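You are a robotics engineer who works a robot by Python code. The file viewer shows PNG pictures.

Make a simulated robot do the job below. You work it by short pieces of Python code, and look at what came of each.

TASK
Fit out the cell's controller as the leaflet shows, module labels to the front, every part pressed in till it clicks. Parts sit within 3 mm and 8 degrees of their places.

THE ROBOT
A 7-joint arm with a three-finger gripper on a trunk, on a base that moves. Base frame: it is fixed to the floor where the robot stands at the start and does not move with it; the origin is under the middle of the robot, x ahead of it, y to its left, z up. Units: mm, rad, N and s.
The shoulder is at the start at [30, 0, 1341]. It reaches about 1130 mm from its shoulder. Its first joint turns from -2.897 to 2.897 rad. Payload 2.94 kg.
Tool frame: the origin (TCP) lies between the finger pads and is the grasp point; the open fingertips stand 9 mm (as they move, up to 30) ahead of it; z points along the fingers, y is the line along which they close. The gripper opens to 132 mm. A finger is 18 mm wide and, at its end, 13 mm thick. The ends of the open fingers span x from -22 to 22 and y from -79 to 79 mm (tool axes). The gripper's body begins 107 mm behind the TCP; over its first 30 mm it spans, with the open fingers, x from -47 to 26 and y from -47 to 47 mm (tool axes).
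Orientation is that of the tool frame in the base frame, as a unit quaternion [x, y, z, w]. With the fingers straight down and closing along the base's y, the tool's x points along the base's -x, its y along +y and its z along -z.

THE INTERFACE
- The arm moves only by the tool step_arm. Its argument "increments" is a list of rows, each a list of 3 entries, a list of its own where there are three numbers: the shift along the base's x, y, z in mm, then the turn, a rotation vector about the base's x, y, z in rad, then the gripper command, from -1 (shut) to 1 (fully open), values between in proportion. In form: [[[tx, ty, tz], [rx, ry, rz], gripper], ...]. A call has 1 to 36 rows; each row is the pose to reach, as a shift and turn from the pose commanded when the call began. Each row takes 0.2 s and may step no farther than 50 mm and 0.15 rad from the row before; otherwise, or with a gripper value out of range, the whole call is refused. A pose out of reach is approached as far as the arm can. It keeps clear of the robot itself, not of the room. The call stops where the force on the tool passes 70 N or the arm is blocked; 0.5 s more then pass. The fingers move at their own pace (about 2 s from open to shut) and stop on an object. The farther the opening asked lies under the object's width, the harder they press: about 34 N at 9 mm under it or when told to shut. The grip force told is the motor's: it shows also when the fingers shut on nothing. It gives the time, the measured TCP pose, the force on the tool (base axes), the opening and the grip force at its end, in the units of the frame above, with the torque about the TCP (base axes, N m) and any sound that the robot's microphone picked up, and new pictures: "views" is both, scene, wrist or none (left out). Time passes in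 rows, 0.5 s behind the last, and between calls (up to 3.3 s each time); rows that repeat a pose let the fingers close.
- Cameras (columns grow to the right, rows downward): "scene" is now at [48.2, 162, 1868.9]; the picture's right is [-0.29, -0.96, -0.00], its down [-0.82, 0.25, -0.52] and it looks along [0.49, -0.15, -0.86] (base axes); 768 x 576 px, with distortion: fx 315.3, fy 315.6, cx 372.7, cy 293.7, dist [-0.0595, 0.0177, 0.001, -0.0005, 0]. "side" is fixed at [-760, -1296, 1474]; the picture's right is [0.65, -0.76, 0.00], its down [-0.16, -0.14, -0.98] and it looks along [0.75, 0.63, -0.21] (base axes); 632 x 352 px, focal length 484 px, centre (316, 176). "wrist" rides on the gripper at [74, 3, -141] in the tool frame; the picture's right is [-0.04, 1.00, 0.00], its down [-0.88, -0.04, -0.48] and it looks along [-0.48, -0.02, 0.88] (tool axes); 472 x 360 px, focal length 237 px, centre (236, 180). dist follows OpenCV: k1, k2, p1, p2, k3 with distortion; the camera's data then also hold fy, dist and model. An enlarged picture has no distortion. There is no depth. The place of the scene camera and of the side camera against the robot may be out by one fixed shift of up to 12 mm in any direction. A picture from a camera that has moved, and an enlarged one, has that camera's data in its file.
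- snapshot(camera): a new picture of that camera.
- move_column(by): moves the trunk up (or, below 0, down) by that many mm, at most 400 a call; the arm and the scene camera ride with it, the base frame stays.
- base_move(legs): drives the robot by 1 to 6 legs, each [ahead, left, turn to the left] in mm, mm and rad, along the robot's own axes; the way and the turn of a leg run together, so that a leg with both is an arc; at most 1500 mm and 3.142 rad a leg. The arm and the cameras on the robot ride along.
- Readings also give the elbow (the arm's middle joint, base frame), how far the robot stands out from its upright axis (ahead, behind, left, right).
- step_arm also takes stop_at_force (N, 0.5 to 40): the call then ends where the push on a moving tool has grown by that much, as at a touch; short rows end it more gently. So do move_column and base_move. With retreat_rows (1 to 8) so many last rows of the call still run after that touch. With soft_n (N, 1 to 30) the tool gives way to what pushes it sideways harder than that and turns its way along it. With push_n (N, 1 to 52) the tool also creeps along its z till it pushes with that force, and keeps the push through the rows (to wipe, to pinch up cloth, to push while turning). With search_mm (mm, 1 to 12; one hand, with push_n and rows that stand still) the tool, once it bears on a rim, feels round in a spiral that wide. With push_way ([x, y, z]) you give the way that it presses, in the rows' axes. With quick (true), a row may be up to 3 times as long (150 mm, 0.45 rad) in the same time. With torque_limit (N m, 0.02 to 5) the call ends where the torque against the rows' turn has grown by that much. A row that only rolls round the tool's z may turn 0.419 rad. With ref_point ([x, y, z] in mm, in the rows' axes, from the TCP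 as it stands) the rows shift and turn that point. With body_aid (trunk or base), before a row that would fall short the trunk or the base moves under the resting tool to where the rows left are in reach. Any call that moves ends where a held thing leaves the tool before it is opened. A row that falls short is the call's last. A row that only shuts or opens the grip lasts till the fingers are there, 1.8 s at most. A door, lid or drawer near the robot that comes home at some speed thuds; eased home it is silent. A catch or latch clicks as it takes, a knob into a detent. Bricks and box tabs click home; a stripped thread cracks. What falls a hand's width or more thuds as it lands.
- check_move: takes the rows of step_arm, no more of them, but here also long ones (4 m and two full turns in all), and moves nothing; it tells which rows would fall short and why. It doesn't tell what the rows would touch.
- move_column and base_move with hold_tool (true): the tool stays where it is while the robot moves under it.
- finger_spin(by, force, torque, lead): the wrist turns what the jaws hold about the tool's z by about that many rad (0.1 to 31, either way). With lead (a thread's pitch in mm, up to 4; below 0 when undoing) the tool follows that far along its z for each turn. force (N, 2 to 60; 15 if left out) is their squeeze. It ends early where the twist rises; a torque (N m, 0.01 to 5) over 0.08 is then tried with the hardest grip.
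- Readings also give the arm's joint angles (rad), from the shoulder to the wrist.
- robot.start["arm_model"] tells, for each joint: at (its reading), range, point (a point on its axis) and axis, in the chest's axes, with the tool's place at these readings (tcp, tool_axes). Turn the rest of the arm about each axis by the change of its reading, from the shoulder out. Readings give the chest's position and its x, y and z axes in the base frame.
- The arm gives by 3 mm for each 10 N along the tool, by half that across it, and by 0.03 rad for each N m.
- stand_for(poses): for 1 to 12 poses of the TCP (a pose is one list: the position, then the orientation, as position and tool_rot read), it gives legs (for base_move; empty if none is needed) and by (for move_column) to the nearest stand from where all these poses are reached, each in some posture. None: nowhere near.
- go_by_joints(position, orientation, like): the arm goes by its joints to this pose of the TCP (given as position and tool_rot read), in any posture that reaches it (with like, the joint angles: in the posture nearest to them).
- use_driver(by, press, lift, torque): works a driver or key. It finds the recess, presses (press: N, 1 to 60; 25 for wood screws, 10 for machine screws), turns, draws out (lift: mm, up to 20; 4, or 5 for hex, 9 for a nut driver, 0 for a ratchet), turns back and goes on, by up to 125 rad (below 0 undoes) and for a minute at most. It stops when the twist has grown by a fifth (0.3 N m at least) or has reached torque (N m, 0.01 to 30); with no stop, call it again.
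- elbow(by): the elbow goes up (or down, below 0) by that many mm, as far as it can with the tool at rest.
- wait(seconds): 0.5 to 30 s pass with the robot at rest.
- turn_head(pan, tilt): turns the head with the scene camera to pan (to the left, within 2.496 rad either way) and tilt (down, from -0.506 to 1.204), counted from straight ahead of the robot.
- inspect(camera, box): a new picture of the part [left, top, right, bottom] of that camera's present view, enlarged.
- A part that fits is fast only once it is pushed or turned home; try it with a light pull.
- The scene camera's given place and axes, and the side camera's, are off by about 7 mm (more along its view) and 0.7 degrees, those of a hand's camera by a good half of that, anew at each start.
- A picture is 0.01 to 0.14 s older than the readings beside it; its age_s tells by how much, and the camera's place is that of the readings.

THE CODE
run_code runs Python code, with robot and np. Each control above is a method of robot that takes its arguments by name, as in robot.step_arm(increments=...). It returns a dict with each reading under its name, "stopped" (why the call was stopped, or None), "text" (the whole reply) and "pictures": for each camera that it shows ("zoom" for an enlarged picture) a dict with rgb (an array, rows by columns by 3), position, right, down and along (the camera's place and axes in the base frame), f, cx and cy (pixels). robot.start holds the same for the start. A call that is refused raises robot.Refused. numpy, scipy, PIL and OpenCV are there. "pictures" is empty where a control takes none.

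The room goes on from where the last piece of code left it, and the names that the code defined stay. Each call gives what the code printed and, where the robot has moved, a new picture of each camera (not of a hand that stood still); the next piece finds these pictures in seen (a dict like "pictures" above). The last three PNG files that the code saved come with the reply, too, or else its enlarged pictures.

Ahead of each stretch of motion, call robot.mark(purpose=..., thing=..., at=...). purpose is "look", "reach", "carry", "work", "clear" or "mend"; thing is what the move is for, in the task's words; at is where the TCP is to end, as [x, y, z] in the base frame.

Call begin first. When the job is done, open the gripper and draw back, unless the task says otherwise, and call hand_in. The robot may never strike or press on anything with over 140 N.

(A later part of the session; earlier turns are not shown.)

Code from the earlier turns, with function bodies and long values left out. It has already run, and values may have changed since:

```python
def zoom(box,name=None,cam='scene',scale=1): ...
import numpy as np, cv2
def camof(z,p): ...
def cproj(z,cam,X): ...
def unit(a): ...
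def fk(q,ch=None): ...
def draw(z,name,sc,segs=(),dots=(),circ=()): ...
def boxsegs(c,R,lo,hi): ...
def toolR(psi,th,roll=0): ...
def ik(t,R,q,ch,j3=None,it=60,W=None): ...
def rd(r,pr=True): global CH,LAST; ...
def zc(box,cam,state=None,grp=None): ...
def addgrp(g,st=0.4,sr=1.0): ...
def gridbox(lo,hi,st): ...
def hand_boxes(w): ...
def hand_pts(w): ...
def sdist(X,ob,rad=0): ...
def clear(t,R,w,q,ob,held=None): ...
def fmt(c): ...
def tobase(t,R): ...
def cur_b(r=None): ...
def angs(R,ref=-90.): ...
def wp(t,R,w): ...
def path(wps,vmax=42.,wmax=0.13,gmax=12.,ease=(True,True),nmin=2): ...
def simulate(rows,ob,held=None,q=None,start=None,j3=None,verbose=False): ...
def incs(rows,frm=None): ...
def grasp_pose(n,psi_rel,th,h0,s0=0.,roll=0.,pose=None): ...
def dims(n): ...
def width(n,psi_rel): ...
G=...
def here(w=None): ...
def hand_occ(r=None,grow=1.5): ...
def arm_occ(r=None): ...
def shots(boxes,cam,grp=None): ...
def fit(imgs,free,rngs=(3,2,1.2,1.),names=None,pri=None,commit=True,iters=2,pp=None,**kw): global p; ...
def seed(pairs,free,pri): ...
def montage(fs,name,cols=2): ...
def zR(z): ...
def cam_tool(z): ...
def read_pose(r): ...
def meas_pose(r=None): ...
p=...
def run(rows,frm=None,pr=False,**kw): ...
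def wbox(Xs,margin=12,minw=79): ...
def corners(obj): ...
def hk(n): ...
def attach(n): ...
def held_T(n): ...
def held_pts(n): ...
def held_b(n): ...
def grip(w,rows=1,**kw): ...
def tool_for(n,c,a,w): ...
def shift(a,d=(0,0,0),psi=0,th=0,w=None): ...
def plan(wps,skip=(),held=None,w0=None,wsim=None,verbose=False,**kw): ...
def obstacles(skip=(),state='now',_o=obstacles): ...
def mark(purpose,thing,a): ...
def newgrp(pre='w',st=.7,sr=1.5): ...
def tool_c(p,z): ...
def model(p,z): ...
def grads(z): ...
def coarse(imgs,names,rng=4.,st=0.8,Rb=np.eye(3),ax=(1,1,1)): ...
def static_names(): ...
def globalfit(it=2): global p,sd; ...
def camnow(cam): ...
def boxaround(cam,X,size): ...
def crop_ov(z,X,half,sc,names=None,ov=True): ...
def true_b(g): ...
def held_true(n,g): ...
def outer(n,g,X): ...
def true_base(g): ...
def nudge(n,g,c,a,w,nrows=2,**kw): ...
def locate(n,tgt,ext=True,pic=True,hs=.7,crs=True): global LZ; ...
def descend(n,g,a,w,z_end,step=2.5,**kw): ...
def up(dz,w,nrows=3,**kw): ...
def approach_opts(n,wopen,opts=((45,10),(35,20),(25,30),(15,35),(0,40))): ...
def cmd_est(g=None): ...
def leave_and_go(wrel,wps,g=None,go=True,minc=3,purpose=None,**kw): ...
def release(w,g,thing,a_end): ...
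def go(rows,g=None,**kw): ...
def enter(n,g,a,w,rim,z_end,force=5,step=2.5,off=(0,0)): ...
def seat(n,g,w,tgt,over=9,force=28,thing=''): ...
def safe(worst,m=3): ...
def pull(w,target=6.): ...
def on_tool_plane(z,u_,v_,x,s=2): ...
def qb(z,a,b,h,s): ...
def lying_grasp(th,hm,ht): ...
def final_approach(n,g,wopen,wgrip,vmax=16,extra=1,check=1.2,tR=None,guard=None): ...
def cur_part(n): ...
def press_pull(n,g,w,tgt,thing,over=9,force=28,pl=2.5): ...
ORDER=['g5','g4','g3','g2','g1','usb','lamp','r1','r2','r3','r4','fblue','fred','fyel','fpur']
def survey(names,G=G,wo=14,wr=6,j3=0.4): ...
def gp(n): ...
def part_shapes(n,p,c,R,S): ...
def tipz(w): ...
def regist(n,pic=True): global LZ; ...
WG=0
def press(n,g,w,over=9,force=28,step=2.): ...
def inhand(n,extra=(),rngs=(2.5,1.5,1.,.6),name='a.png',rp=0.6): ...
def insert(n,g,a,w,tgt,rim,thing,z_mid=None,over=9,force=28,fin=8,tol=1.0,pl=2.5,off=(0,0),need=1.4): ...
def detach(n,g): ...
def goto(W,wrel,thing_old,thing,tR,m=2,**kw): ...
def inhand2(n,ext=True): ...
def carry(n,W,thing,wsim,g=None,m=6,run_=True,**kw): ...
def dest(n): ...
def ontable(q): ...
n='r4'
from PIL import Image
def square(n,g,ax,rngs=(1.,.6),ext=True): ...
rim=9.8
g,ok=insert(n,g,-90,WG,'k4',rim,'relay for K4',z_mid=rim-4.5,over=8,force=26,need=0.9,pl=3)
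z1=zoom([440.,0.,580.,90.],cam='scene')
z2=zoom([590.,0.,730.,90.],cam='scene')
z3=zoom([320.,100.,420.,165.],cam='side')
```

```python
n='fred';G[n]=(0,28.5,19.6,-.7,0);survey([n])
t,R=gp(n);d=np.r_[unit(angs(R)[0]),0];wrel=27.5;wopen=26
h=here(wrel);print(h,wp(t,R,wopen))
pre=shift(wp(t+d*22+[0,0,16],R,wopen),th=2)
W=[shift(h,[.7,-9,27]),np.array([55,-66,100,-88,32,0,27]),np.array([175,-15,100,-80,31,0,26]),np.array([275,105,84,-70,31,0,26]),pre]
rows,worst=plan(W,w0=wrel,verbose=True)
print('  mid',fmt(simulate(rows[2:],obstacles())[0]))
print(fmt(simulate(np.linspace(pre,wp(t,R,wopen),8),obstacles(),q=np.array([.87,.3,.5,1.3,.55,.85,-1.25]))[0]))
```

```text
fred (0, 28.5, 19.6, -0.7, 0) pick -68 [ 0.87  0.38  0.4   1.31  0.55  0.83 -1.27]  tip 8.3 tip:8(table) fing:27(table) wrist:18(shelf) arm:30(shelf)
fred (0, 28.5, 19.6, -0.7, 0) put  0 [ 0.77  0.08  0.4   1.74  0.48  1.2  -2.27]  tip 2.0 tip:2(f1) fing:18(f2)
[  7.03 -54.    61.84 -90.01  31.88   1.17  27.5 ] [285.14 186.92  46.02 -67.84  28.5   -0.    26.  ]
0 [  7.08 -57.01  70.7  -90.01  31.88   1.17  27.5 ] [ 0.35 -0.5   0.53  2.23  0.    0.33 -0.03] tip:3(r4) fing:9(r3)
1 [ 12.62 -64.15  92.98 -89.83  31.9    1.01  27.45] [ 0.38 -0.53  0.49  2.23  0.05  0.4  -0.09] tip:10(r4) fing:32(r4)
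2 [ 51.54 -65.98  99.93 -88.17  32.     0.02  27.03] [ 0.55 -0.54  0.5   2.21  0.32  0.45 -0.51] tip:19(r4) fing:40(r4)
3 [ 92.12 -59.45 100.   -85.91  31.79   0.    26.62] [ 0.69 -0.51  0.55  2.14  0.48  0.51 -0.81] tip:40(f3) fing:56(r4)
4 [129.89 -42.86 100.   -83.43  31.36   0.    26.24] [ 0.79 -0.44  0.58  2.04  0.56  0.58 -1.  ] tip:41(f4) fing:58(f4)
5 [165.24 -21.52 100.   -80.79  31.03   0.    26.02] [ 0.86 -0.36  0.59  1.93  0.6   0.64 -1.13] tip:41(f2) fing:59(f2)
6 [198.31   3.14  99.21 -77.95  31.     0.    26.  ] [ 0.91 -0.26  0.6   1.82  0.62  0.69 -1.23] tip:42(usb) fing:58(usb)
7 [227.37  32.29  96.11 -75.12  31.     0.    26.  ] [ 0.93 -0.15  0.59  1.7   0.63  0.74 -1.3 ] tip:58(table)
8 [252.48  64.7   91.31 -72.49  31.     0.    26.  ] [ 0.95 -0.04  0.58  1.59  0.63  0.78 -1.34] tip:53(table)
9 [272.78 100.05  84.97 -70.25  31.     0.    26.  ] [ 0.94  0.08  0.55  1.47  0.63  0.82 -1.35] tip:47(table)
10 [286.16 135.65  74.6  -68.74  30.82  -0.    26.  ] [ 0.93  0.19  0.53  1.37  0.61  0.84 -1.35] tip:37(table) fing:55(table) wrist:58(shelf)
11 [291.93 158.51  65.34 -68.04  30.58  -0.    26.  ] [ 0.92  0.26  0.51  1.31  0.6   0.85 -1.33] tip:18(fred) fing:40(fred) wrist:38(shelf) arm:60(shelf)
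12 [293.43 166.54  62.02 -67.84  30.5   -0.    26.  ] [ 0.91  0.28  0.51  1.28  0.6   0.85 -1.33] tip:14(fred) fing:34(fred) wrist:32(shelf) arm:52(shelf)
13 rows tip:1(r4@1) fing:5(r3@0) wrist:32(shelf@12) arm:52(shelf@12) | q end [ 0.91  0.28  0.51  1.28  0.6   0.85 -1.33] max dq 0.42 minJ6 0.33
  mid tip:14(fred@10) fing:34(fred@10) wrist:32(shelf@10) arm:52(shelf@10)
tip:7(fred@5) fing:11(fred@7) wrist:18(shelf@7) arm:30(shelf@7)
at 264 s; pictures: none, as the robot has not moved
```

```python
W=[shift(h,[0,-11,33],th=-1),np.array([30,-67,106,-90,27,0.3,27]),np.array([80,-60,106,-88,24,0,27]),np.array([180,-10,102,-81,25,0,26]),np.array([275,105,84,-70,30,0,26]),pre]
rows,worst=plan(W,w0=wrel,verbose=True,vmax=38)
if worst['tip'][0]>1.5:
    r=goto(W,wrel,'relay in K4','red fuse',(t,R),m=1.5,vmax=38)
    if not r['stopped']: g=regist(n);print(true_b(g)[0],angs(true_b(g)[1]),pre)
```

```text
0 [  7.03 -56.75  69.39 -90.01  31.84   1.17  27.5 ] [ 0.35 -0.5   0.53  2.23  0.    0.33 -0.03] tip:3(r4) fing:8(r3)
1 [  7.03 -63.88  90.37 -90.01  31.2    1.17  27.5 ] [ 0.35 -0.53  0.49  2.23  0.    0.4  -0.03] tip:9(r4) fing:29(r3)
2 [ 32.5  -66.97 106.   -89.99  26.76   0.27  27.  ] [ 0.45 -0.49  0.45  2.17  0.11  0.55 -0.21] tip:25(r4) fing:46(r4)
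3 [ 67.5  -62.54 106.   -88.66  24.26   0.02  27.  ] [ 0.56 -0.44  0.45  2.12  0.2   0.61 -0.41] tip:33(r4) fing:49(r4)
4 [101.67 -53.81 105.77 -86.81  24.06   0.    26.89] [ 0.66 -0.4   0.46  2.07  0.28  0.64 -0.59] tip:44(yellow)
5 [133.88 -39.44 104.7  -84.7   24.32   0.    26.48] [ 0.75 -0.34  0.47  2.    0.34  0.66 -0.76] tip:46(f4)
6 [164.1  -21.26 103.07 -82.37  24.73   0.    26.09] [ 0.81 -0.27  0.48  1.93  0.4   0.68 -0.89] tip:42(usb)
7 [192.37  -0.21 100.99 -79.82  25.33   0.    26.  ] [ 0.86 -0.2   0.49  1.85  0.45  0.71 -1.01] tip:40(usb) fing:58(usb)
8 [218.1   23.78  98.09 -77.02  26.53   0.    26.  ] [ 0.89 -0.12  0.49  1.76  0.5   0.74 -1.13] tip:55(usb)
9 [241.22  50.17  94.25 -74.23  27.98   0.    26.  ] [ 0.92 -0.04  0.5   1.67  0.55  0.77 -1.23] tip:57(table)
10 [261.28  78.8   89.33 -71.69  29.3    0.    26.  ] [ 0.93  0.05  0.49  1.58  0.59  0.8  -1.31] tip:52(table)
11 [276.98 109.71  82.87 -69.77  30.06  -0.    26.  ] [ 0.93  0.14  0.48  1.48  0.6   0.82 -1.34] tip:45(table)
12 [287.48 140.11  72.7  -68.54  30.39  -0.    26.  ] [ 0.92  0.23  0.46  1.4   0.61  0.84 -1.35] tip:34(fred) fing:53(table) wrist:52(shelf)
13 [292.18 159.69  64.82 -67.99  30.49  -0.    26.  ] [ 0.91  0.29  0.45  1.35  0.6   0.84 -1.34] tip:17(fred) fing:39(fred) wrist:37(shelf) arm:58(shelf)
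14 [293.43 166.54  62.02 -67.84  30.5   -0.    26.  ] [ 0.91  0.31  0.44  1.33  0.6   0.84 -1.34] tip:14(fred) fing:34(fred) wrist:32(shelf) arm:52(shelf)
15 rows tip:3(r4@0) fing:4(r3@0) wrist:32(shelf@14) arm:52(shelf@14) | q end [ 0.91  0.31  0.44  1.33  0.6   0.84 -1.34] max dq 0.19 minJ6 0.33
15 rows tip:3(r4@0) fing:4(r3@0) wrist:32(shelf@14) arm:52(shelf@14) | q end [ 0.91  0.31  0.44  1.33  0.6   0.84 -1.34] max dq 0.19 minJ6 0.33
mid tip:17(fred@11) fing:39(fred@11) wrist:37(shelf@11) arm:58(shelf@11)
grip None 266.0 w 26.6 0.0 F [0.04 0.85 0.3 ] M [-0.   -0.02 -0.02] 
stopped: None | t 270.2 | err [0.55 1.37 6.01] rot [ 0.34  0.22 -0.27] vs cmd [  -2.43   -0.39 -154.67] read-cam [-0.6  -0.52 -0.81] 
   F [-0.16  0.48 -0.2 ] M [ 0.01 -0.01  0.05] | w 27.1 0.0 | q [0.908, 0.276, 0.454, 1.342, 0.606, 0.841, -1.333] 
fit n 98 med 0.052
fit n 427 med 0.104
grp [-1.37  0.35  0.19  0.14  0.15 -0.12] part moved [-0.03  0.42  0.03]
[294.09 166.49  68.19] (np.float64(-68.17085921075076), np.float64(30.89259273233554), np.float64(-0.09400329005585585)) [293.43 166.54  62.02 -67.84  30.5   -0.    26.  ]
at 270 s; pictures: scene, wrist, side, a.png
```

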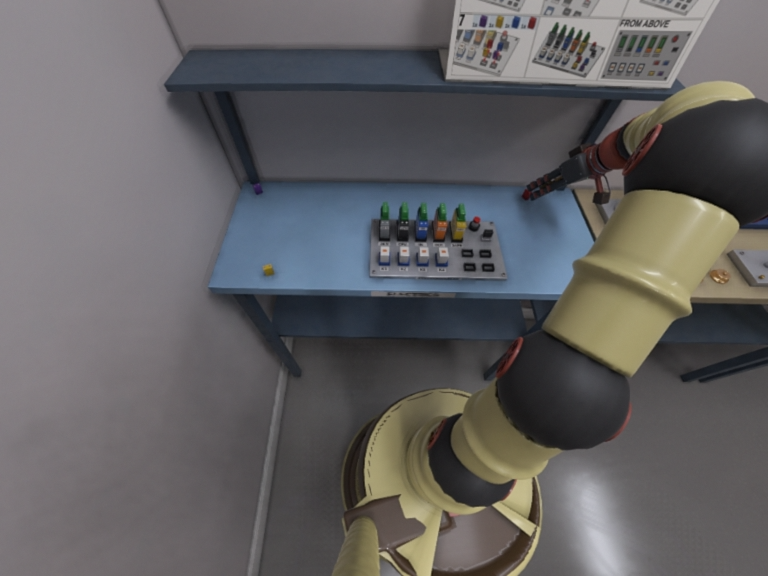

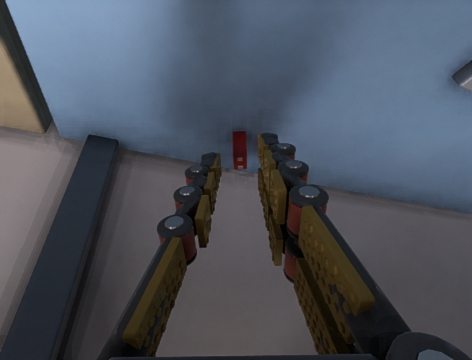

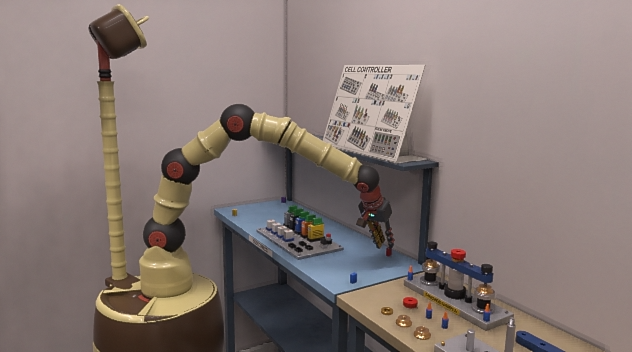

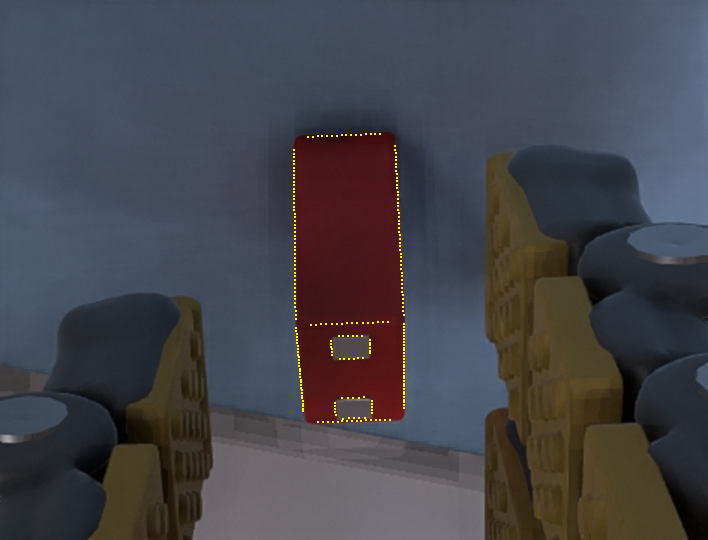

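```python
G[n]=(0,28.5,19.9,-.7,0);t,R=gp(n)
final_approach(n,g,wopen,WG,vmax=11)
g=inhand2(n);print(held_true(n,g), angs(true_b(g)[1]), true_b(g)[0]-t)
X=corners(n).mean(0);ex,_=outer(n,g,X);crop_ov(ex[1],X,110,3.4).save('b.png')
a=tool_for(n,dest(n),0,12);print(a,clear(a[:3],toolR(*a[3:6]),12,np.array([.77,.08,.4,1.74,.48,1.2,-2.27]),obstacles())['tip'])
```

```text
final 5 tip:7(fred@2) fing:12(fred@4) wrist:17(shelf@4) arm:29(shelf@4)
stopped: None | t 272.7 | err [-0.73  0.42 -2.98] rot [-0.14 -0.21  0.26] vs cmd [  -3.05   -1.38 -157.49] read-cam [ 0.77 -0.44  1.28] 
   F [ 0.48  0.47 -0.3 ] M [ 0.04 -0.02  0.02] | w 12.1 34.4 | q [0.866, 0.335, 0.443, 1.304, 0.548, 0.826, -1.271] {'mean force': [0.1, 0.32, -0.11]}
fit n 51 med 0.062
in hand [ 8.93 -0.11 45.67  0.1   0.01 -0.15] change [ 0.51 -0.32 -0.83  0.1   0.01 -0.15] sd [0.59 0.2  1.19 0.53 0.54 0.49] 
   bench (array([279.32, 200.58,  -1.11]), np.float64(-67.72674199181186), array([-0.15, -0.05]))
code36:28: RuntimeWarning: invalid value encountered in divide
  sc=sc/sc.max()-0.002*(Dl**2).sum(1)
numpy/_core/fromnumeric.py:3860: RuntimeWarning: Mean of empty slice.
  return _methods._mean(a, axis=axis, dtype=dtype,
numpy/_core/_methods.py:144: RuntimeWarning: invalid value encountered in scalar divide
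  ret = ret.dtype.type(ret / rcount)
fit n 0 med nan
fit n 200 med 0.069
grp [-0.35  0.02  0.64  0.1  -0.02 -0.  ] in hand [ 9.31 -0.   44.94] was [ 8.93 -0.11 45.67] moved on bench [-0.4  -0.39  0.28]
(array([279.56, 199.57,  -0.  ]), np.float64(-67.53292833262368), array([0., 0.])) (np.float64(-67.48350143062999), np.float64(28.293284060977697), np.float64(0.14911341071907733)) [-0.65  0.09 -2.33]
[ 88.32 -22.79  55.98   0.05  28.29   0.15  12.  ] (np.float64(-0.03254323908975287), 'f1')
at 273 s; pictures: scene, wrist, side, a.png, b.png
```

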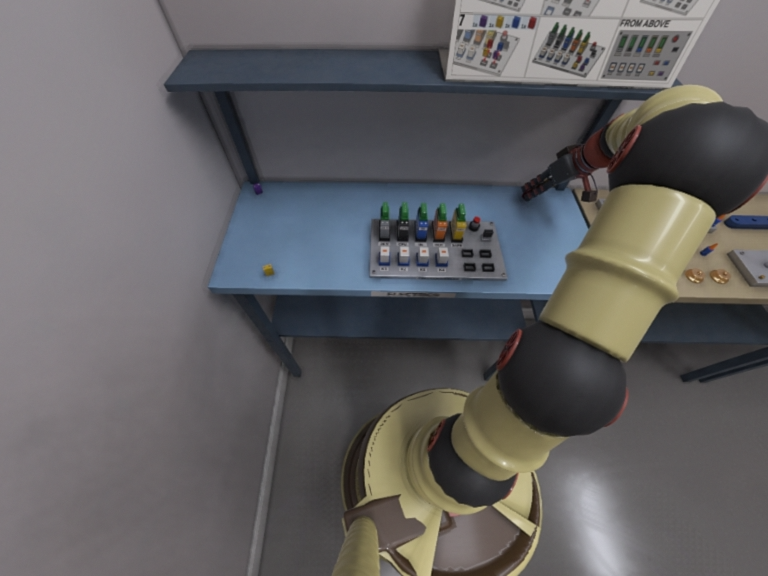

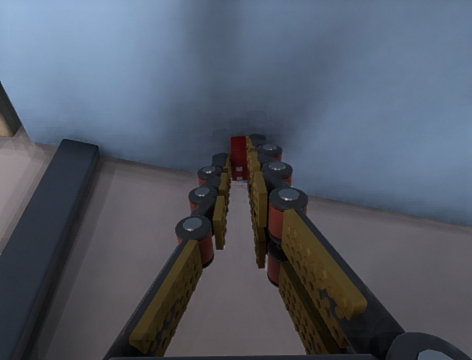

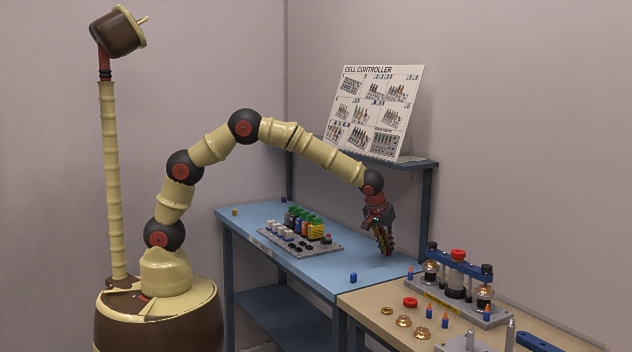

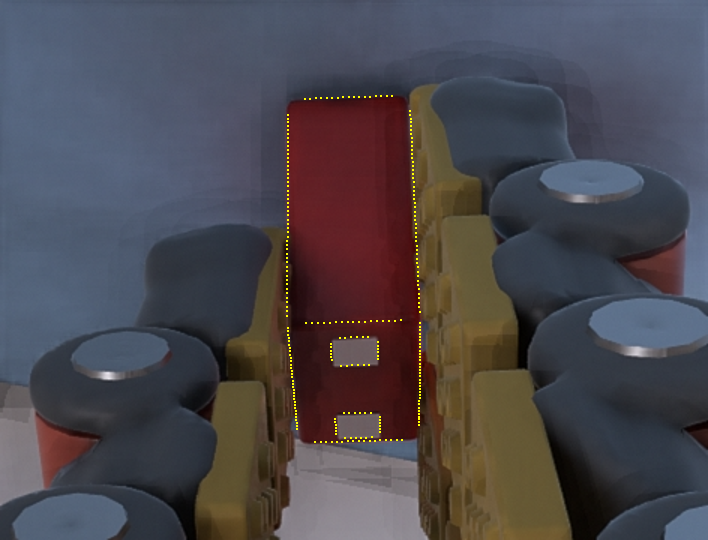

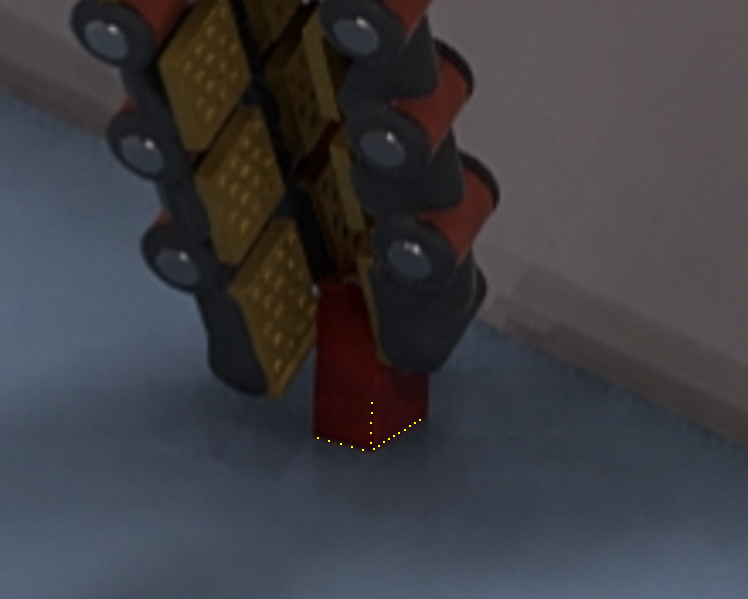

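```python
zs_=shots([boxaround('side',X,105)],'side');zS=zs_[0];zS['tg']=g
tt,RR=true_base(g);tz=hand_boxes(12.1)['tip'][0][1][2];print('tz',tz)
cam=camof(zS,p)
from PIL import ImageDraw
c_=cproj(zS,cam,X);half=48;sc=10
box=[int(c_[0]-half),int(c_[1]-half*.8),int(c_[0]+half),int(c_[1]+half*.8)]
im=Image.fromarray(zS['rgb'].astype('uint8')).crop(box).resize(((box[2]-box[0])*sc,(box[3]-box[1])*sc),Image.BICUBIC)
im=Image.fromarray(np.clip(np.array(im)*1.9,0,255).astype('uint8'));dr=ImageDraw.Draw(im)
def dl(P,col):
    x=(cproj(zS,cam,np.array(P))-box[:2])*sc;dr.line([tuple(a) for a in x],fill=col,width=1)
for x0,x1,y in[(4,22,6.05),(-9,9,-6.05),(-9,9,-10.05),(4,22,10.05)]:
    dl([tt+RR@[x0,y,tz-25.9],tt+RR@[x0,y,tz],tt+RR@[x1,y,tz],tt+RR@[x1,y,tz-25.9]],(0,255,0))
cc,Rh=held_T(n);L_,W_,H_=dims(n)
for zz_ in(0,H_): dl([tt+RR@(cc+Rh@[sx*L_/2,sy*W_/2,zz_]) for sx,sy in[(1,1),(1,-1),(-1,-1),(-1,1),(1,1)]],(255,255,0))
im.save('b.png');print(zS['f'],np.linalg.norm(zS['position']-X))
```

```text
tz 30.067432058167974
2909.6 1683.9861114637317
at 273 s; pictures: b.png
```

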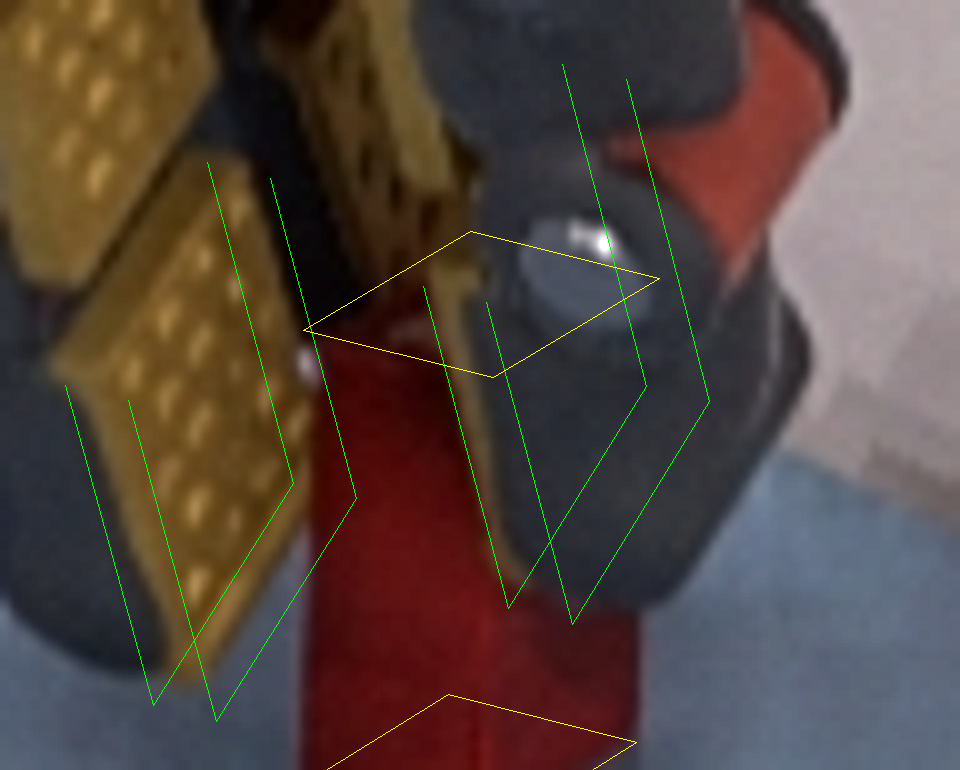

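```python
c0,a0,_=held_true(n,g);D=dest(n);rim=10.
hh=here(WG)
W=[shift(hh,[5,-19,17],th=1.5),tool_for(n,[262,110,42],-56,WG),tool_for(n,[200,5,52],-26,WG),tool_for(n,[112,-24,50],-3,WG),tool_for(n,D+[3,0,rim+19],0,WG),tool_for(n,D+[0,0,rim+5.5],0,WG)]
r=carry(n,W,'red fuse',12,g,vmax=38)
if not r['stopped']: g=locate(n,'f1',hs=.5)
```

```text
14 rows tip:9(table@0) fing:19(yellow@13) wrist:19(shelf@0) arm:32(shelf@0) held:2(table@0) | q end [ 0.76 -0.02  0.54  1.65  0.47  1.24 -2.23] max dq 0.14 minJ6 0.83
mid tip:29(yellow@9) fing:38(yellow@9) wrist:48(shelf@0) held:25(f1@9)
stopped: None | t 275.9 | err [ 0.09  0.27 -0.03] rot [-0.05  0.49 -0.01] vs cmd [  -2.88   -1.44 -156.87] read-cam [-0.73 -0.94  0.36] 
   F [ 0.06 -0.51 -0.2 ] M [ 0.   -0.01  0.01] | w 12.1 33.5 | q [0.766, -0.031, 0.55, 1.644, 0.478, 1.246, -2.238] 
fit n 1454 med 0.118
fit n 6669 med 0.155
grp [-0.66  1.    0.42  1.3  -0.29 -1.  ] slip [-0.02  0.01  0.03  0.04 -0.03 -0.03] 
  part-dest [-1.22 -0.59 16.19] yaw -0.06 tilt [0.6  0.01]
at 276 s; pictures: scene, wrist, side, a.png
```

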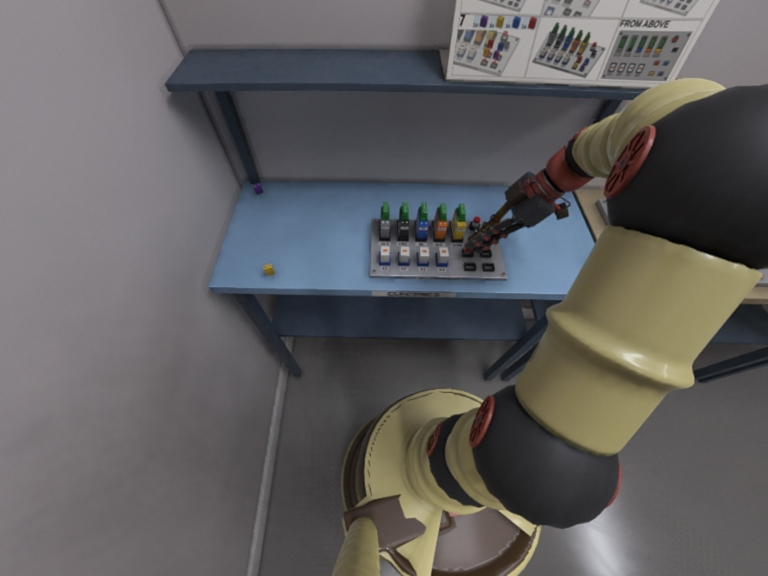

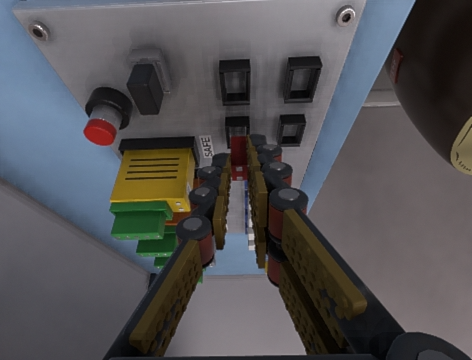

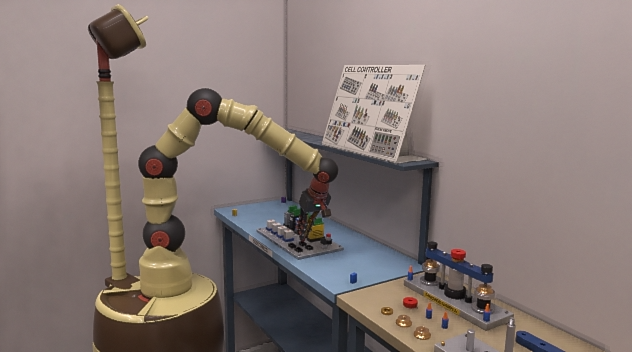

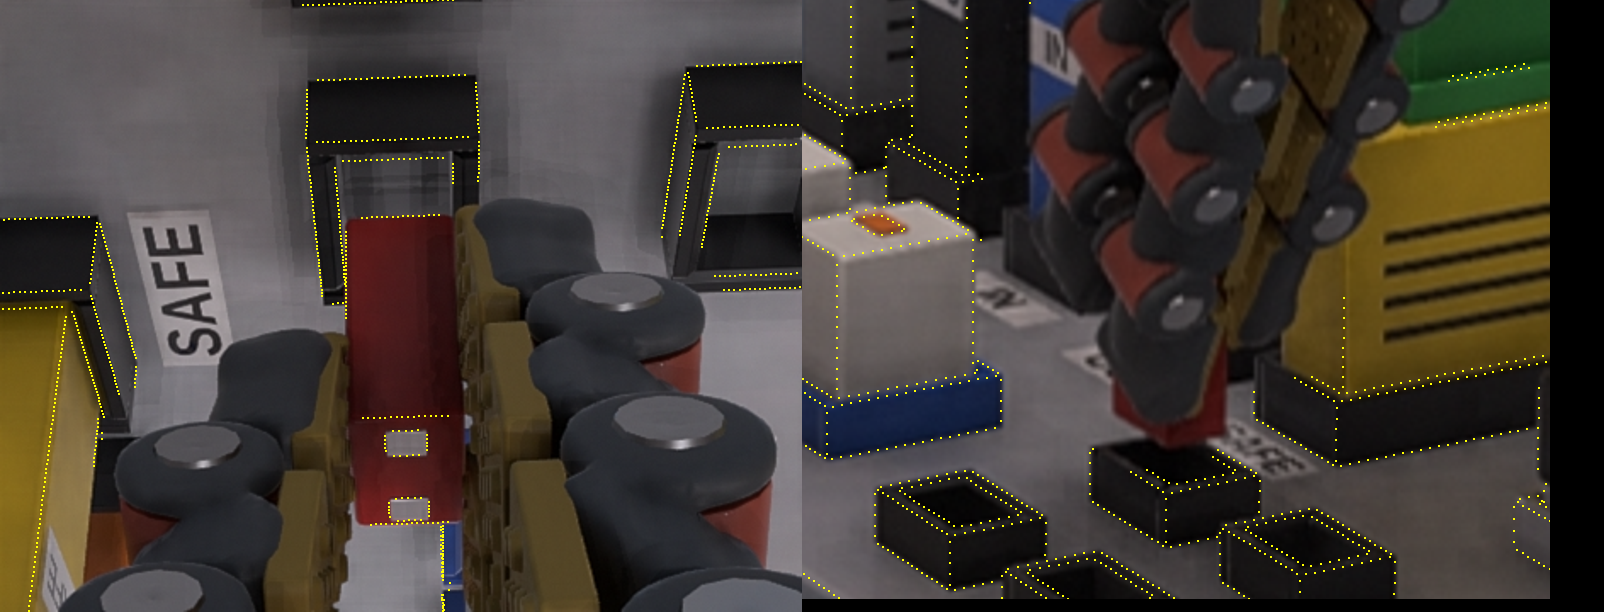

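```python
g,ok=insert(n,g,0,WG,'f1',rim,'red fuse',z_mid=rim-4.5,over=8,force=24,need=0.9,pl=2.8);print(ok)
```

```text
stopped: None | t 277.2 | err [0.68 0.88 1.55] rot [ 0.14 -0.22 -0.13] vs cmd [  -3.06   -1.38 -154.72] read-cam [ 0.45 -1.54  0.16] 
   F [-2.68  1.43  4.6 ] M [0.1  0.13 0.  ] | w 12.1 34.0 | q [0.764, -0.028, 0.559, 1.649, 0.471, 1.222, -2.241] 
fit n 1280 med 0.125
fit n 6323 med 0.163
grp [-1.04  0.68 -0.28  1.43  0.7  -0.66] slip [ 0.02 -0.21 -0.03  0.12 -0.01 -0.18] 
  part-dest [ 0.41 -0.02  6.9 ] yaw -0.06 tilt [-0.15 -0.27]
press -12.9 [-0.41  0.  ] None t 278.9 moved -7.9 F [-0.73 -0.03 18.  ] M [0.01 0.27 0.02] w 12.1 33.8 HEARD snap
fit n 1119 med 0.125
fit n 6033 med 0.164
grp [-0.93  1.6   1.5   1.66  0.23 -2.2 ] slip [ 0.01  0.02 -0.01  0.07 -0.   -0.06] 
  part-dest [ 0.41 -0.    0.12] yaw -0.06 tilt [ 0.03 -0.48]
up 10.8 None t 279.8 moved 0.5 F [-2.04  3.01 -8.1 ] M [ 0.17  0.   -0.03] w 12.1 33.7 
fit n 1156 med 0.116
fit n 6071 med 0.167
grp [ 0.02  0.93  0.14  1.29  0.77 -1.57] slip [ 0.   -0.02 -0.01  0.04 -0.   -0.03] 
  part-dest [ 0.45 -0.03  0.44] yaw -0.07 tilt [-0.45 -0.34]
True
at 280 s; pictures: scene, wrist, side, a.png
```

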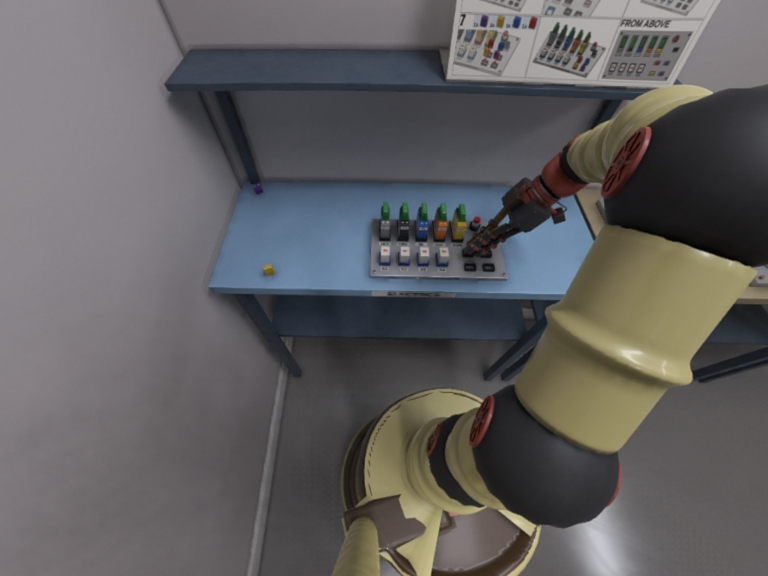

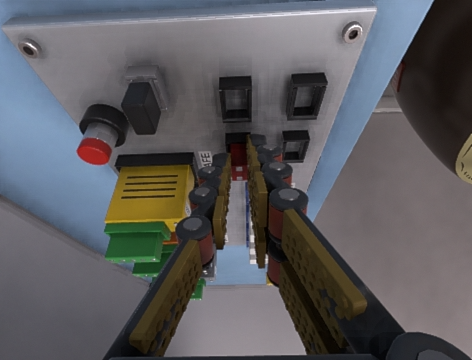

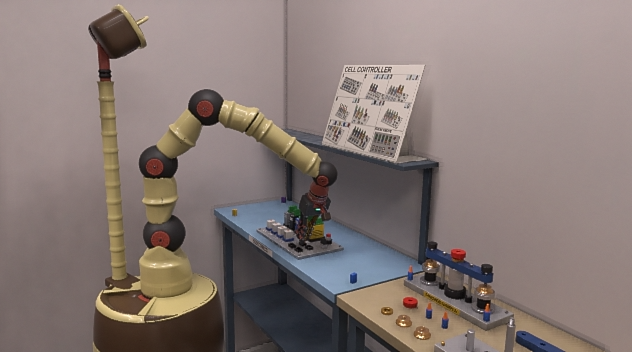

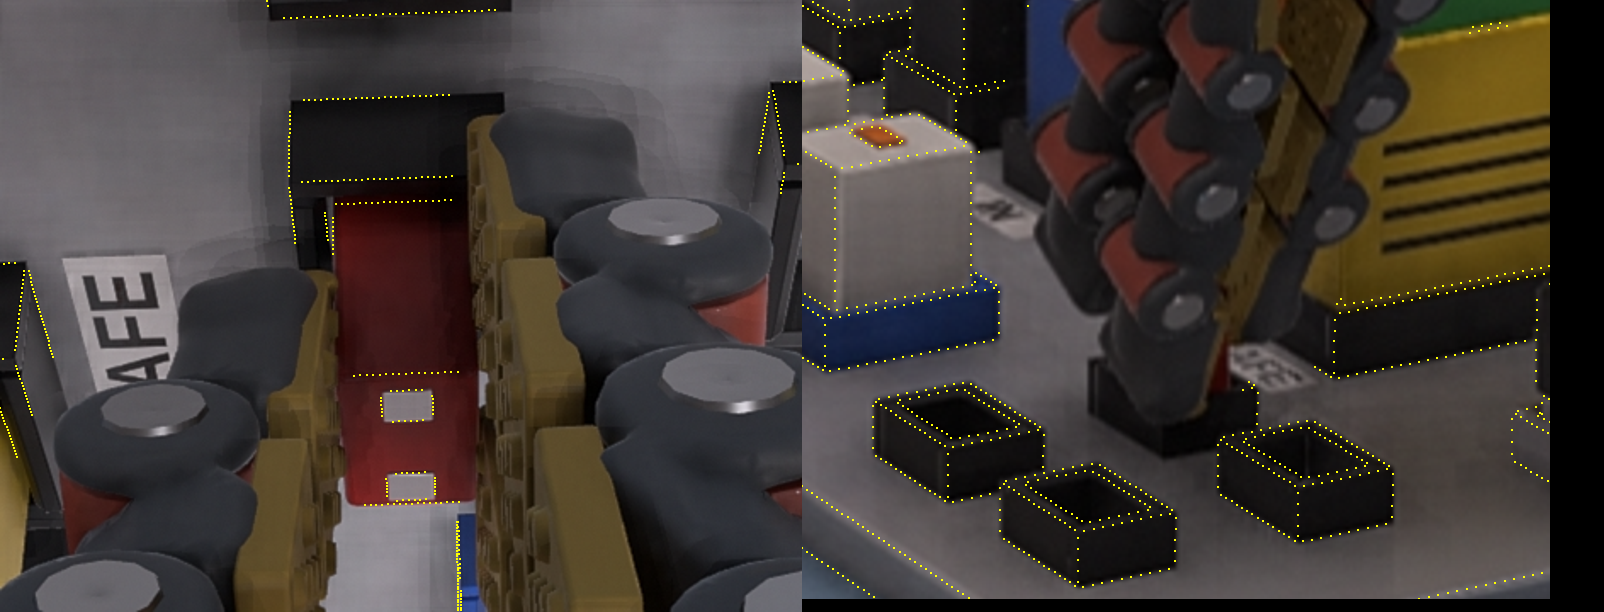

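```python
detach(n,g);n='fblue';G[n]=(0,0,14,0,0)
t,R=gp(n);d=np.r_[unit(angs(R)[0]),0];wrel=21;wopen=26
pre=wp(t+[0,0,21],R,wopen)
h=here(wrel);print(h,pre)
W=[shift(h,[9,0,22]),np.array([160,-26,90,-12,22,0,22]),np.array([280,-32,92,-45,10,0,25]),np.array([380,-33,84,-73,1,0,wopen]),pre]
r=goto(W,wrel,'red fuse','blue fuse',(t,R),m=-0.5)
if not r['stopped']: g=regist(n);print(true_b(g)[0],angs(true_b(g)[1]),pre)
```

```text
[ 89.34 -22.88  56.27  -0.06  27.74   0.18  21.  ] [398.03 -33.13  65.06 -76.91  -0.     0.    26.  ]
15 rows tip:4(f1@0) fing:13(fred@0) | q end [ 1.05  0.2   0.45  1.38  0.    1.11 -0.96] max dq 0.12 minJ6 1.07
mid tip:13(fblue@11) fing:35(fblue@11)
grip None 281.9 w 20.9 0.1 F [ 0.47 -0.16 -0.1 ] M [-0.01 -0.01  0.02] 
stopped: None | t 285.6 | err [ 0.06 -0.49  2.75] rot [0.43 0.22 0.35] vs cmd [  -2.82   -2.59 -169.63] read-cam [0.27 0.03 0.8 ] 
   F [ 0.7   0.12 -0.2 ] M [0.02 0.01 0.01] | w 26.2 0.1 | q [1.052, 0.187, 0.447, 1.395, 0.009, 1.108, -0.976] 
fit n 98 med 0.08
fit n 504 med 0.092
grp [-0.56  0.32  0.03 -0.27  0.56 -0.06] part moved [-0.14  0.02 -0.14]
[398.03 -34.31  67.8 ] (np.float64(-76.56272498004603), np.float64(0.43340423073559314), np.float64(-0.09598065165847433)) [398.03 -33.13  65.06 -76.91  -0.     0.    26.  ]
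at 286 s; pictures: scene, wrist, side, a.png
```

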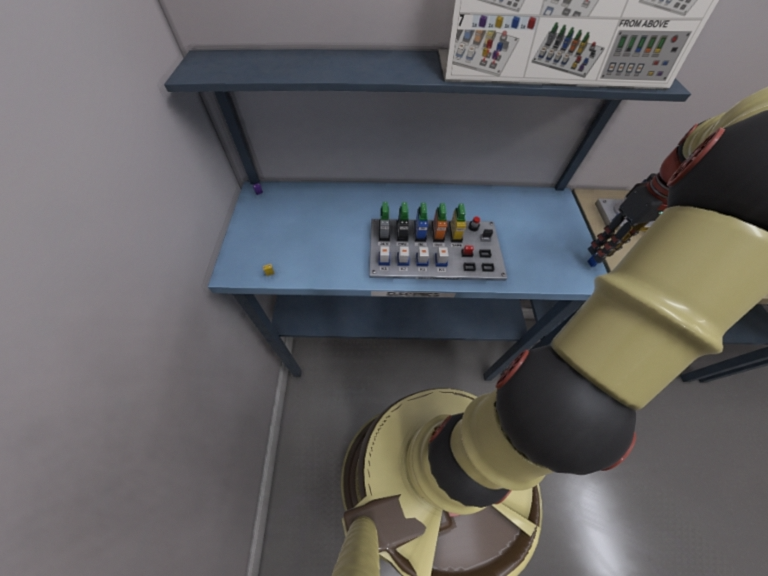

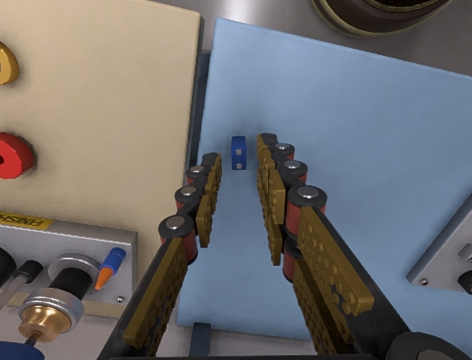

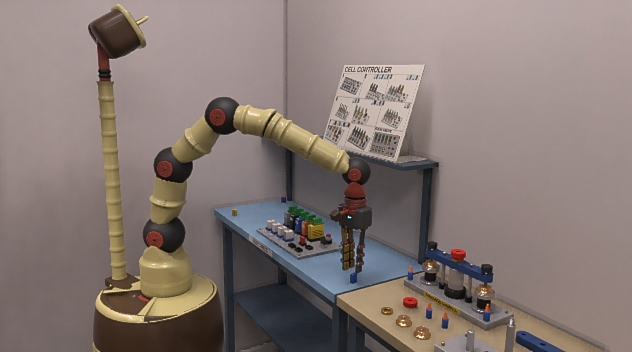

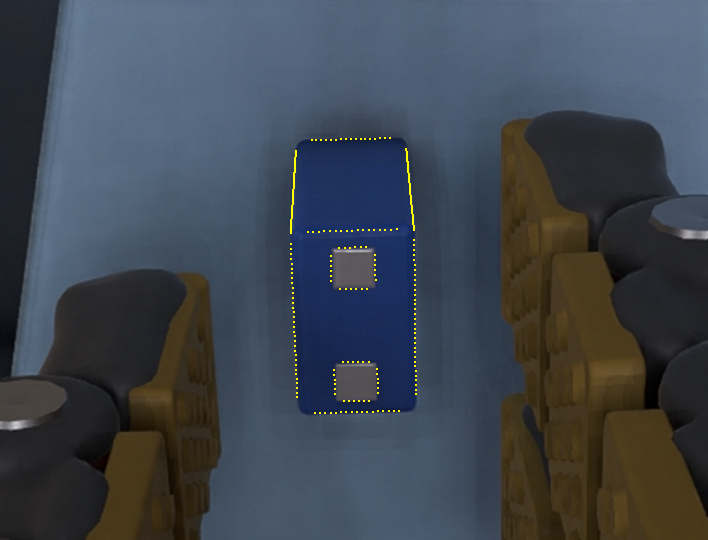

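```python
import warnings;warnings.filterwarnings('ignore')
t,R=gp(n)
final_approach(n,g,wopen,WG,vmax=12)
g=inhand2(n);print(held_true(n,g), angs(true_b(g)[1]), true_b(g)[0]-t)
X=corners(n).mean(0);ex,_=outer(n,g,X);crop_ov(ex[1],X,110,3.4).save('b.png')
a=tool_for(n,dest(n),0,12);print(a,clear(a[:3],toolR(*a[3:6]),12,np.array([.59,-.02,.4,1.8,0,.96,-1.84]),obstacles())['tip'])
```

```text
final 4 tip:7(fblue@1) fing:10(fblue@3)
stopped: None | t 288.0 | err [-0.54  2.72 -0.83] rot [-0.45 -0.07 -0.31] vs cmd [  -3.42   -0.56 -170.47] read-cam [ 0.16 -0.64  0.09] 
   F [-0.13  0.06 -0.1 ] M [-0.03  0.05  0.  ] | w 11.8 34.6 | q [1.044, 0.206, 0.464, 1.398, -0.007, 1.073, -0.944] {'mean force': [0.0, 0.19, -0.29]}
fit n 59 med 0.068
in hand [ 1.22  0.04 42.47 -0.35 -0.03  0.07] change [-0.43 -0.09  0.83 -0.35 -0.03  0.07] sd [0.6  0.21 1.27 0.47 0.5  0.54] 
   bench (array([397.64, -31.92,   0.77]), np.float64(-77.12658521818042), array([0.34, 0.04]))
fit n 42 med 0.174
fit n 249 med 0.1
grp [-0.7   0.63 -0.04 -0.33  0.37  0.34] in hand [ 0.95 -0.13 43.17] was [ 1.22  0.04 42.47] moved on bench [ 34.11 -25.35   6.35]
(array([397.42, -32.54,  -0.  ]), np.float64(-77.64794188369773), array([0., 0.])) (np.float64(-77.337786884418), np.float64(-0.47460939697663146), np.float64(-0.01345662143643677)) [-0.88  1.82 -0.9 ]
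[118.95 -22.77  55.16   0.31  -0.47  -0.01  12.  ] (np.float64(3.0777884288807034), 'f2')
at 288 s; pictures: scene, wrist, side, a.png, b.png
```

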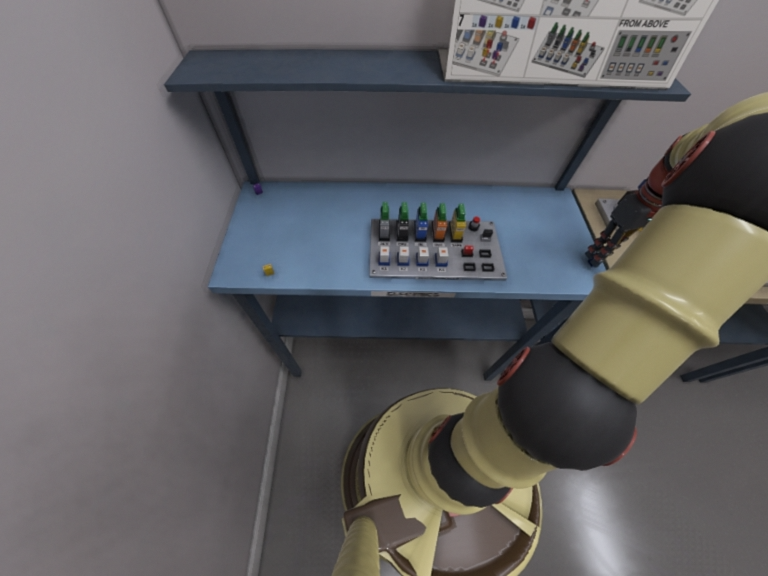

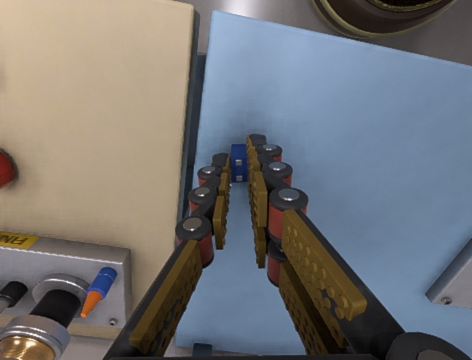

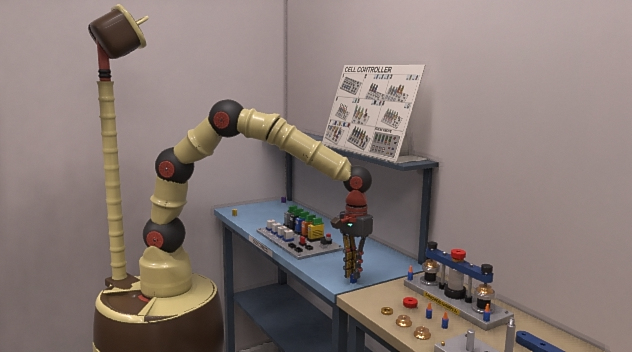

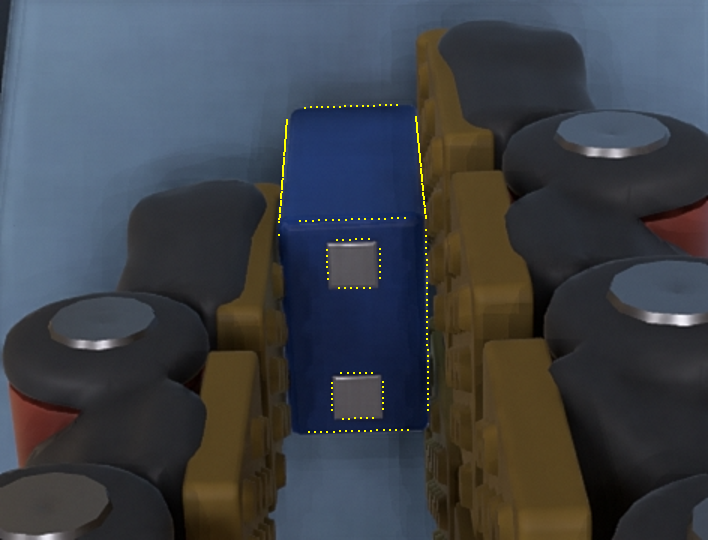

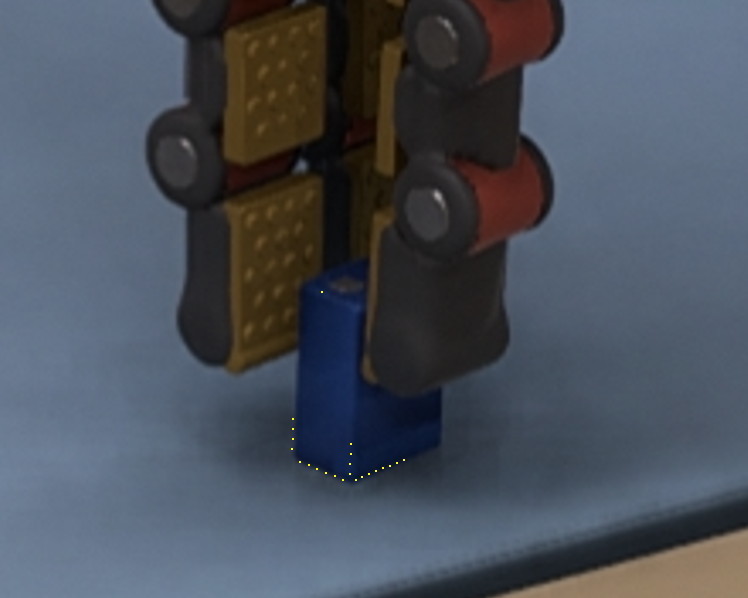

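```python
c0,a0,_=held_true(n,g);D=dest(n);rim=10.
W=[tool_for(n,c0+[-5,0,22],a0+1,WG),tool_for(n,[310,-32,44],-52,WG),tool_for(n,[170,-26,48],-10,WG),tool_for(n,D+[4,0,rim+19],0,WG),tool_for(n,D+[0,0,rim+5.5],0,WG)]
r=carry(n,W,'blue fuse',12,g,vmax=40)
if not r['stopped']: g=locate(n,'f2',hs=.5)
```

```text
14 rows tip:12(fred@13) fing:25(fred@13) held:4(table@0) | q end [ 0.57 -0.11  0.52  1.71 -0.01  1.02 -1.83] max dq 0.09 minJ6 1.02
mid tip:31(usb@9) fing:42(usb@9) held:24(f2@9)
stopped: None | t 291.3 | err [ 1.41 -1.07 -0.41] rot [-0.04  0.35  0.01] vs cmd [  -2.35   -2.54 -170.95] read-cam [ 2.07 -0.94  0.06] 
   F [ 0.6   0.41 -1.4 ] M [-0.02  0.05  0.  ] | w 11.8 33.9 | q [0.583, -0.124, 0.517, 1.723, -0.002, 1.021, -1.843] 
fit n 632 med 0.203
fit n 5162 med 0.191
grp [-1.41  0.35  1.25 -0.48 -0.4   0.17] slip [ 0.04  0.08 -0.05 -0.17  0.09  0.02] 
  part-dest [ 1.35 -2.54 16.36] yaw 0.0 tilt [0.24 0.18]
at 291 s; pictures: scene, wrist, side, a.png
```

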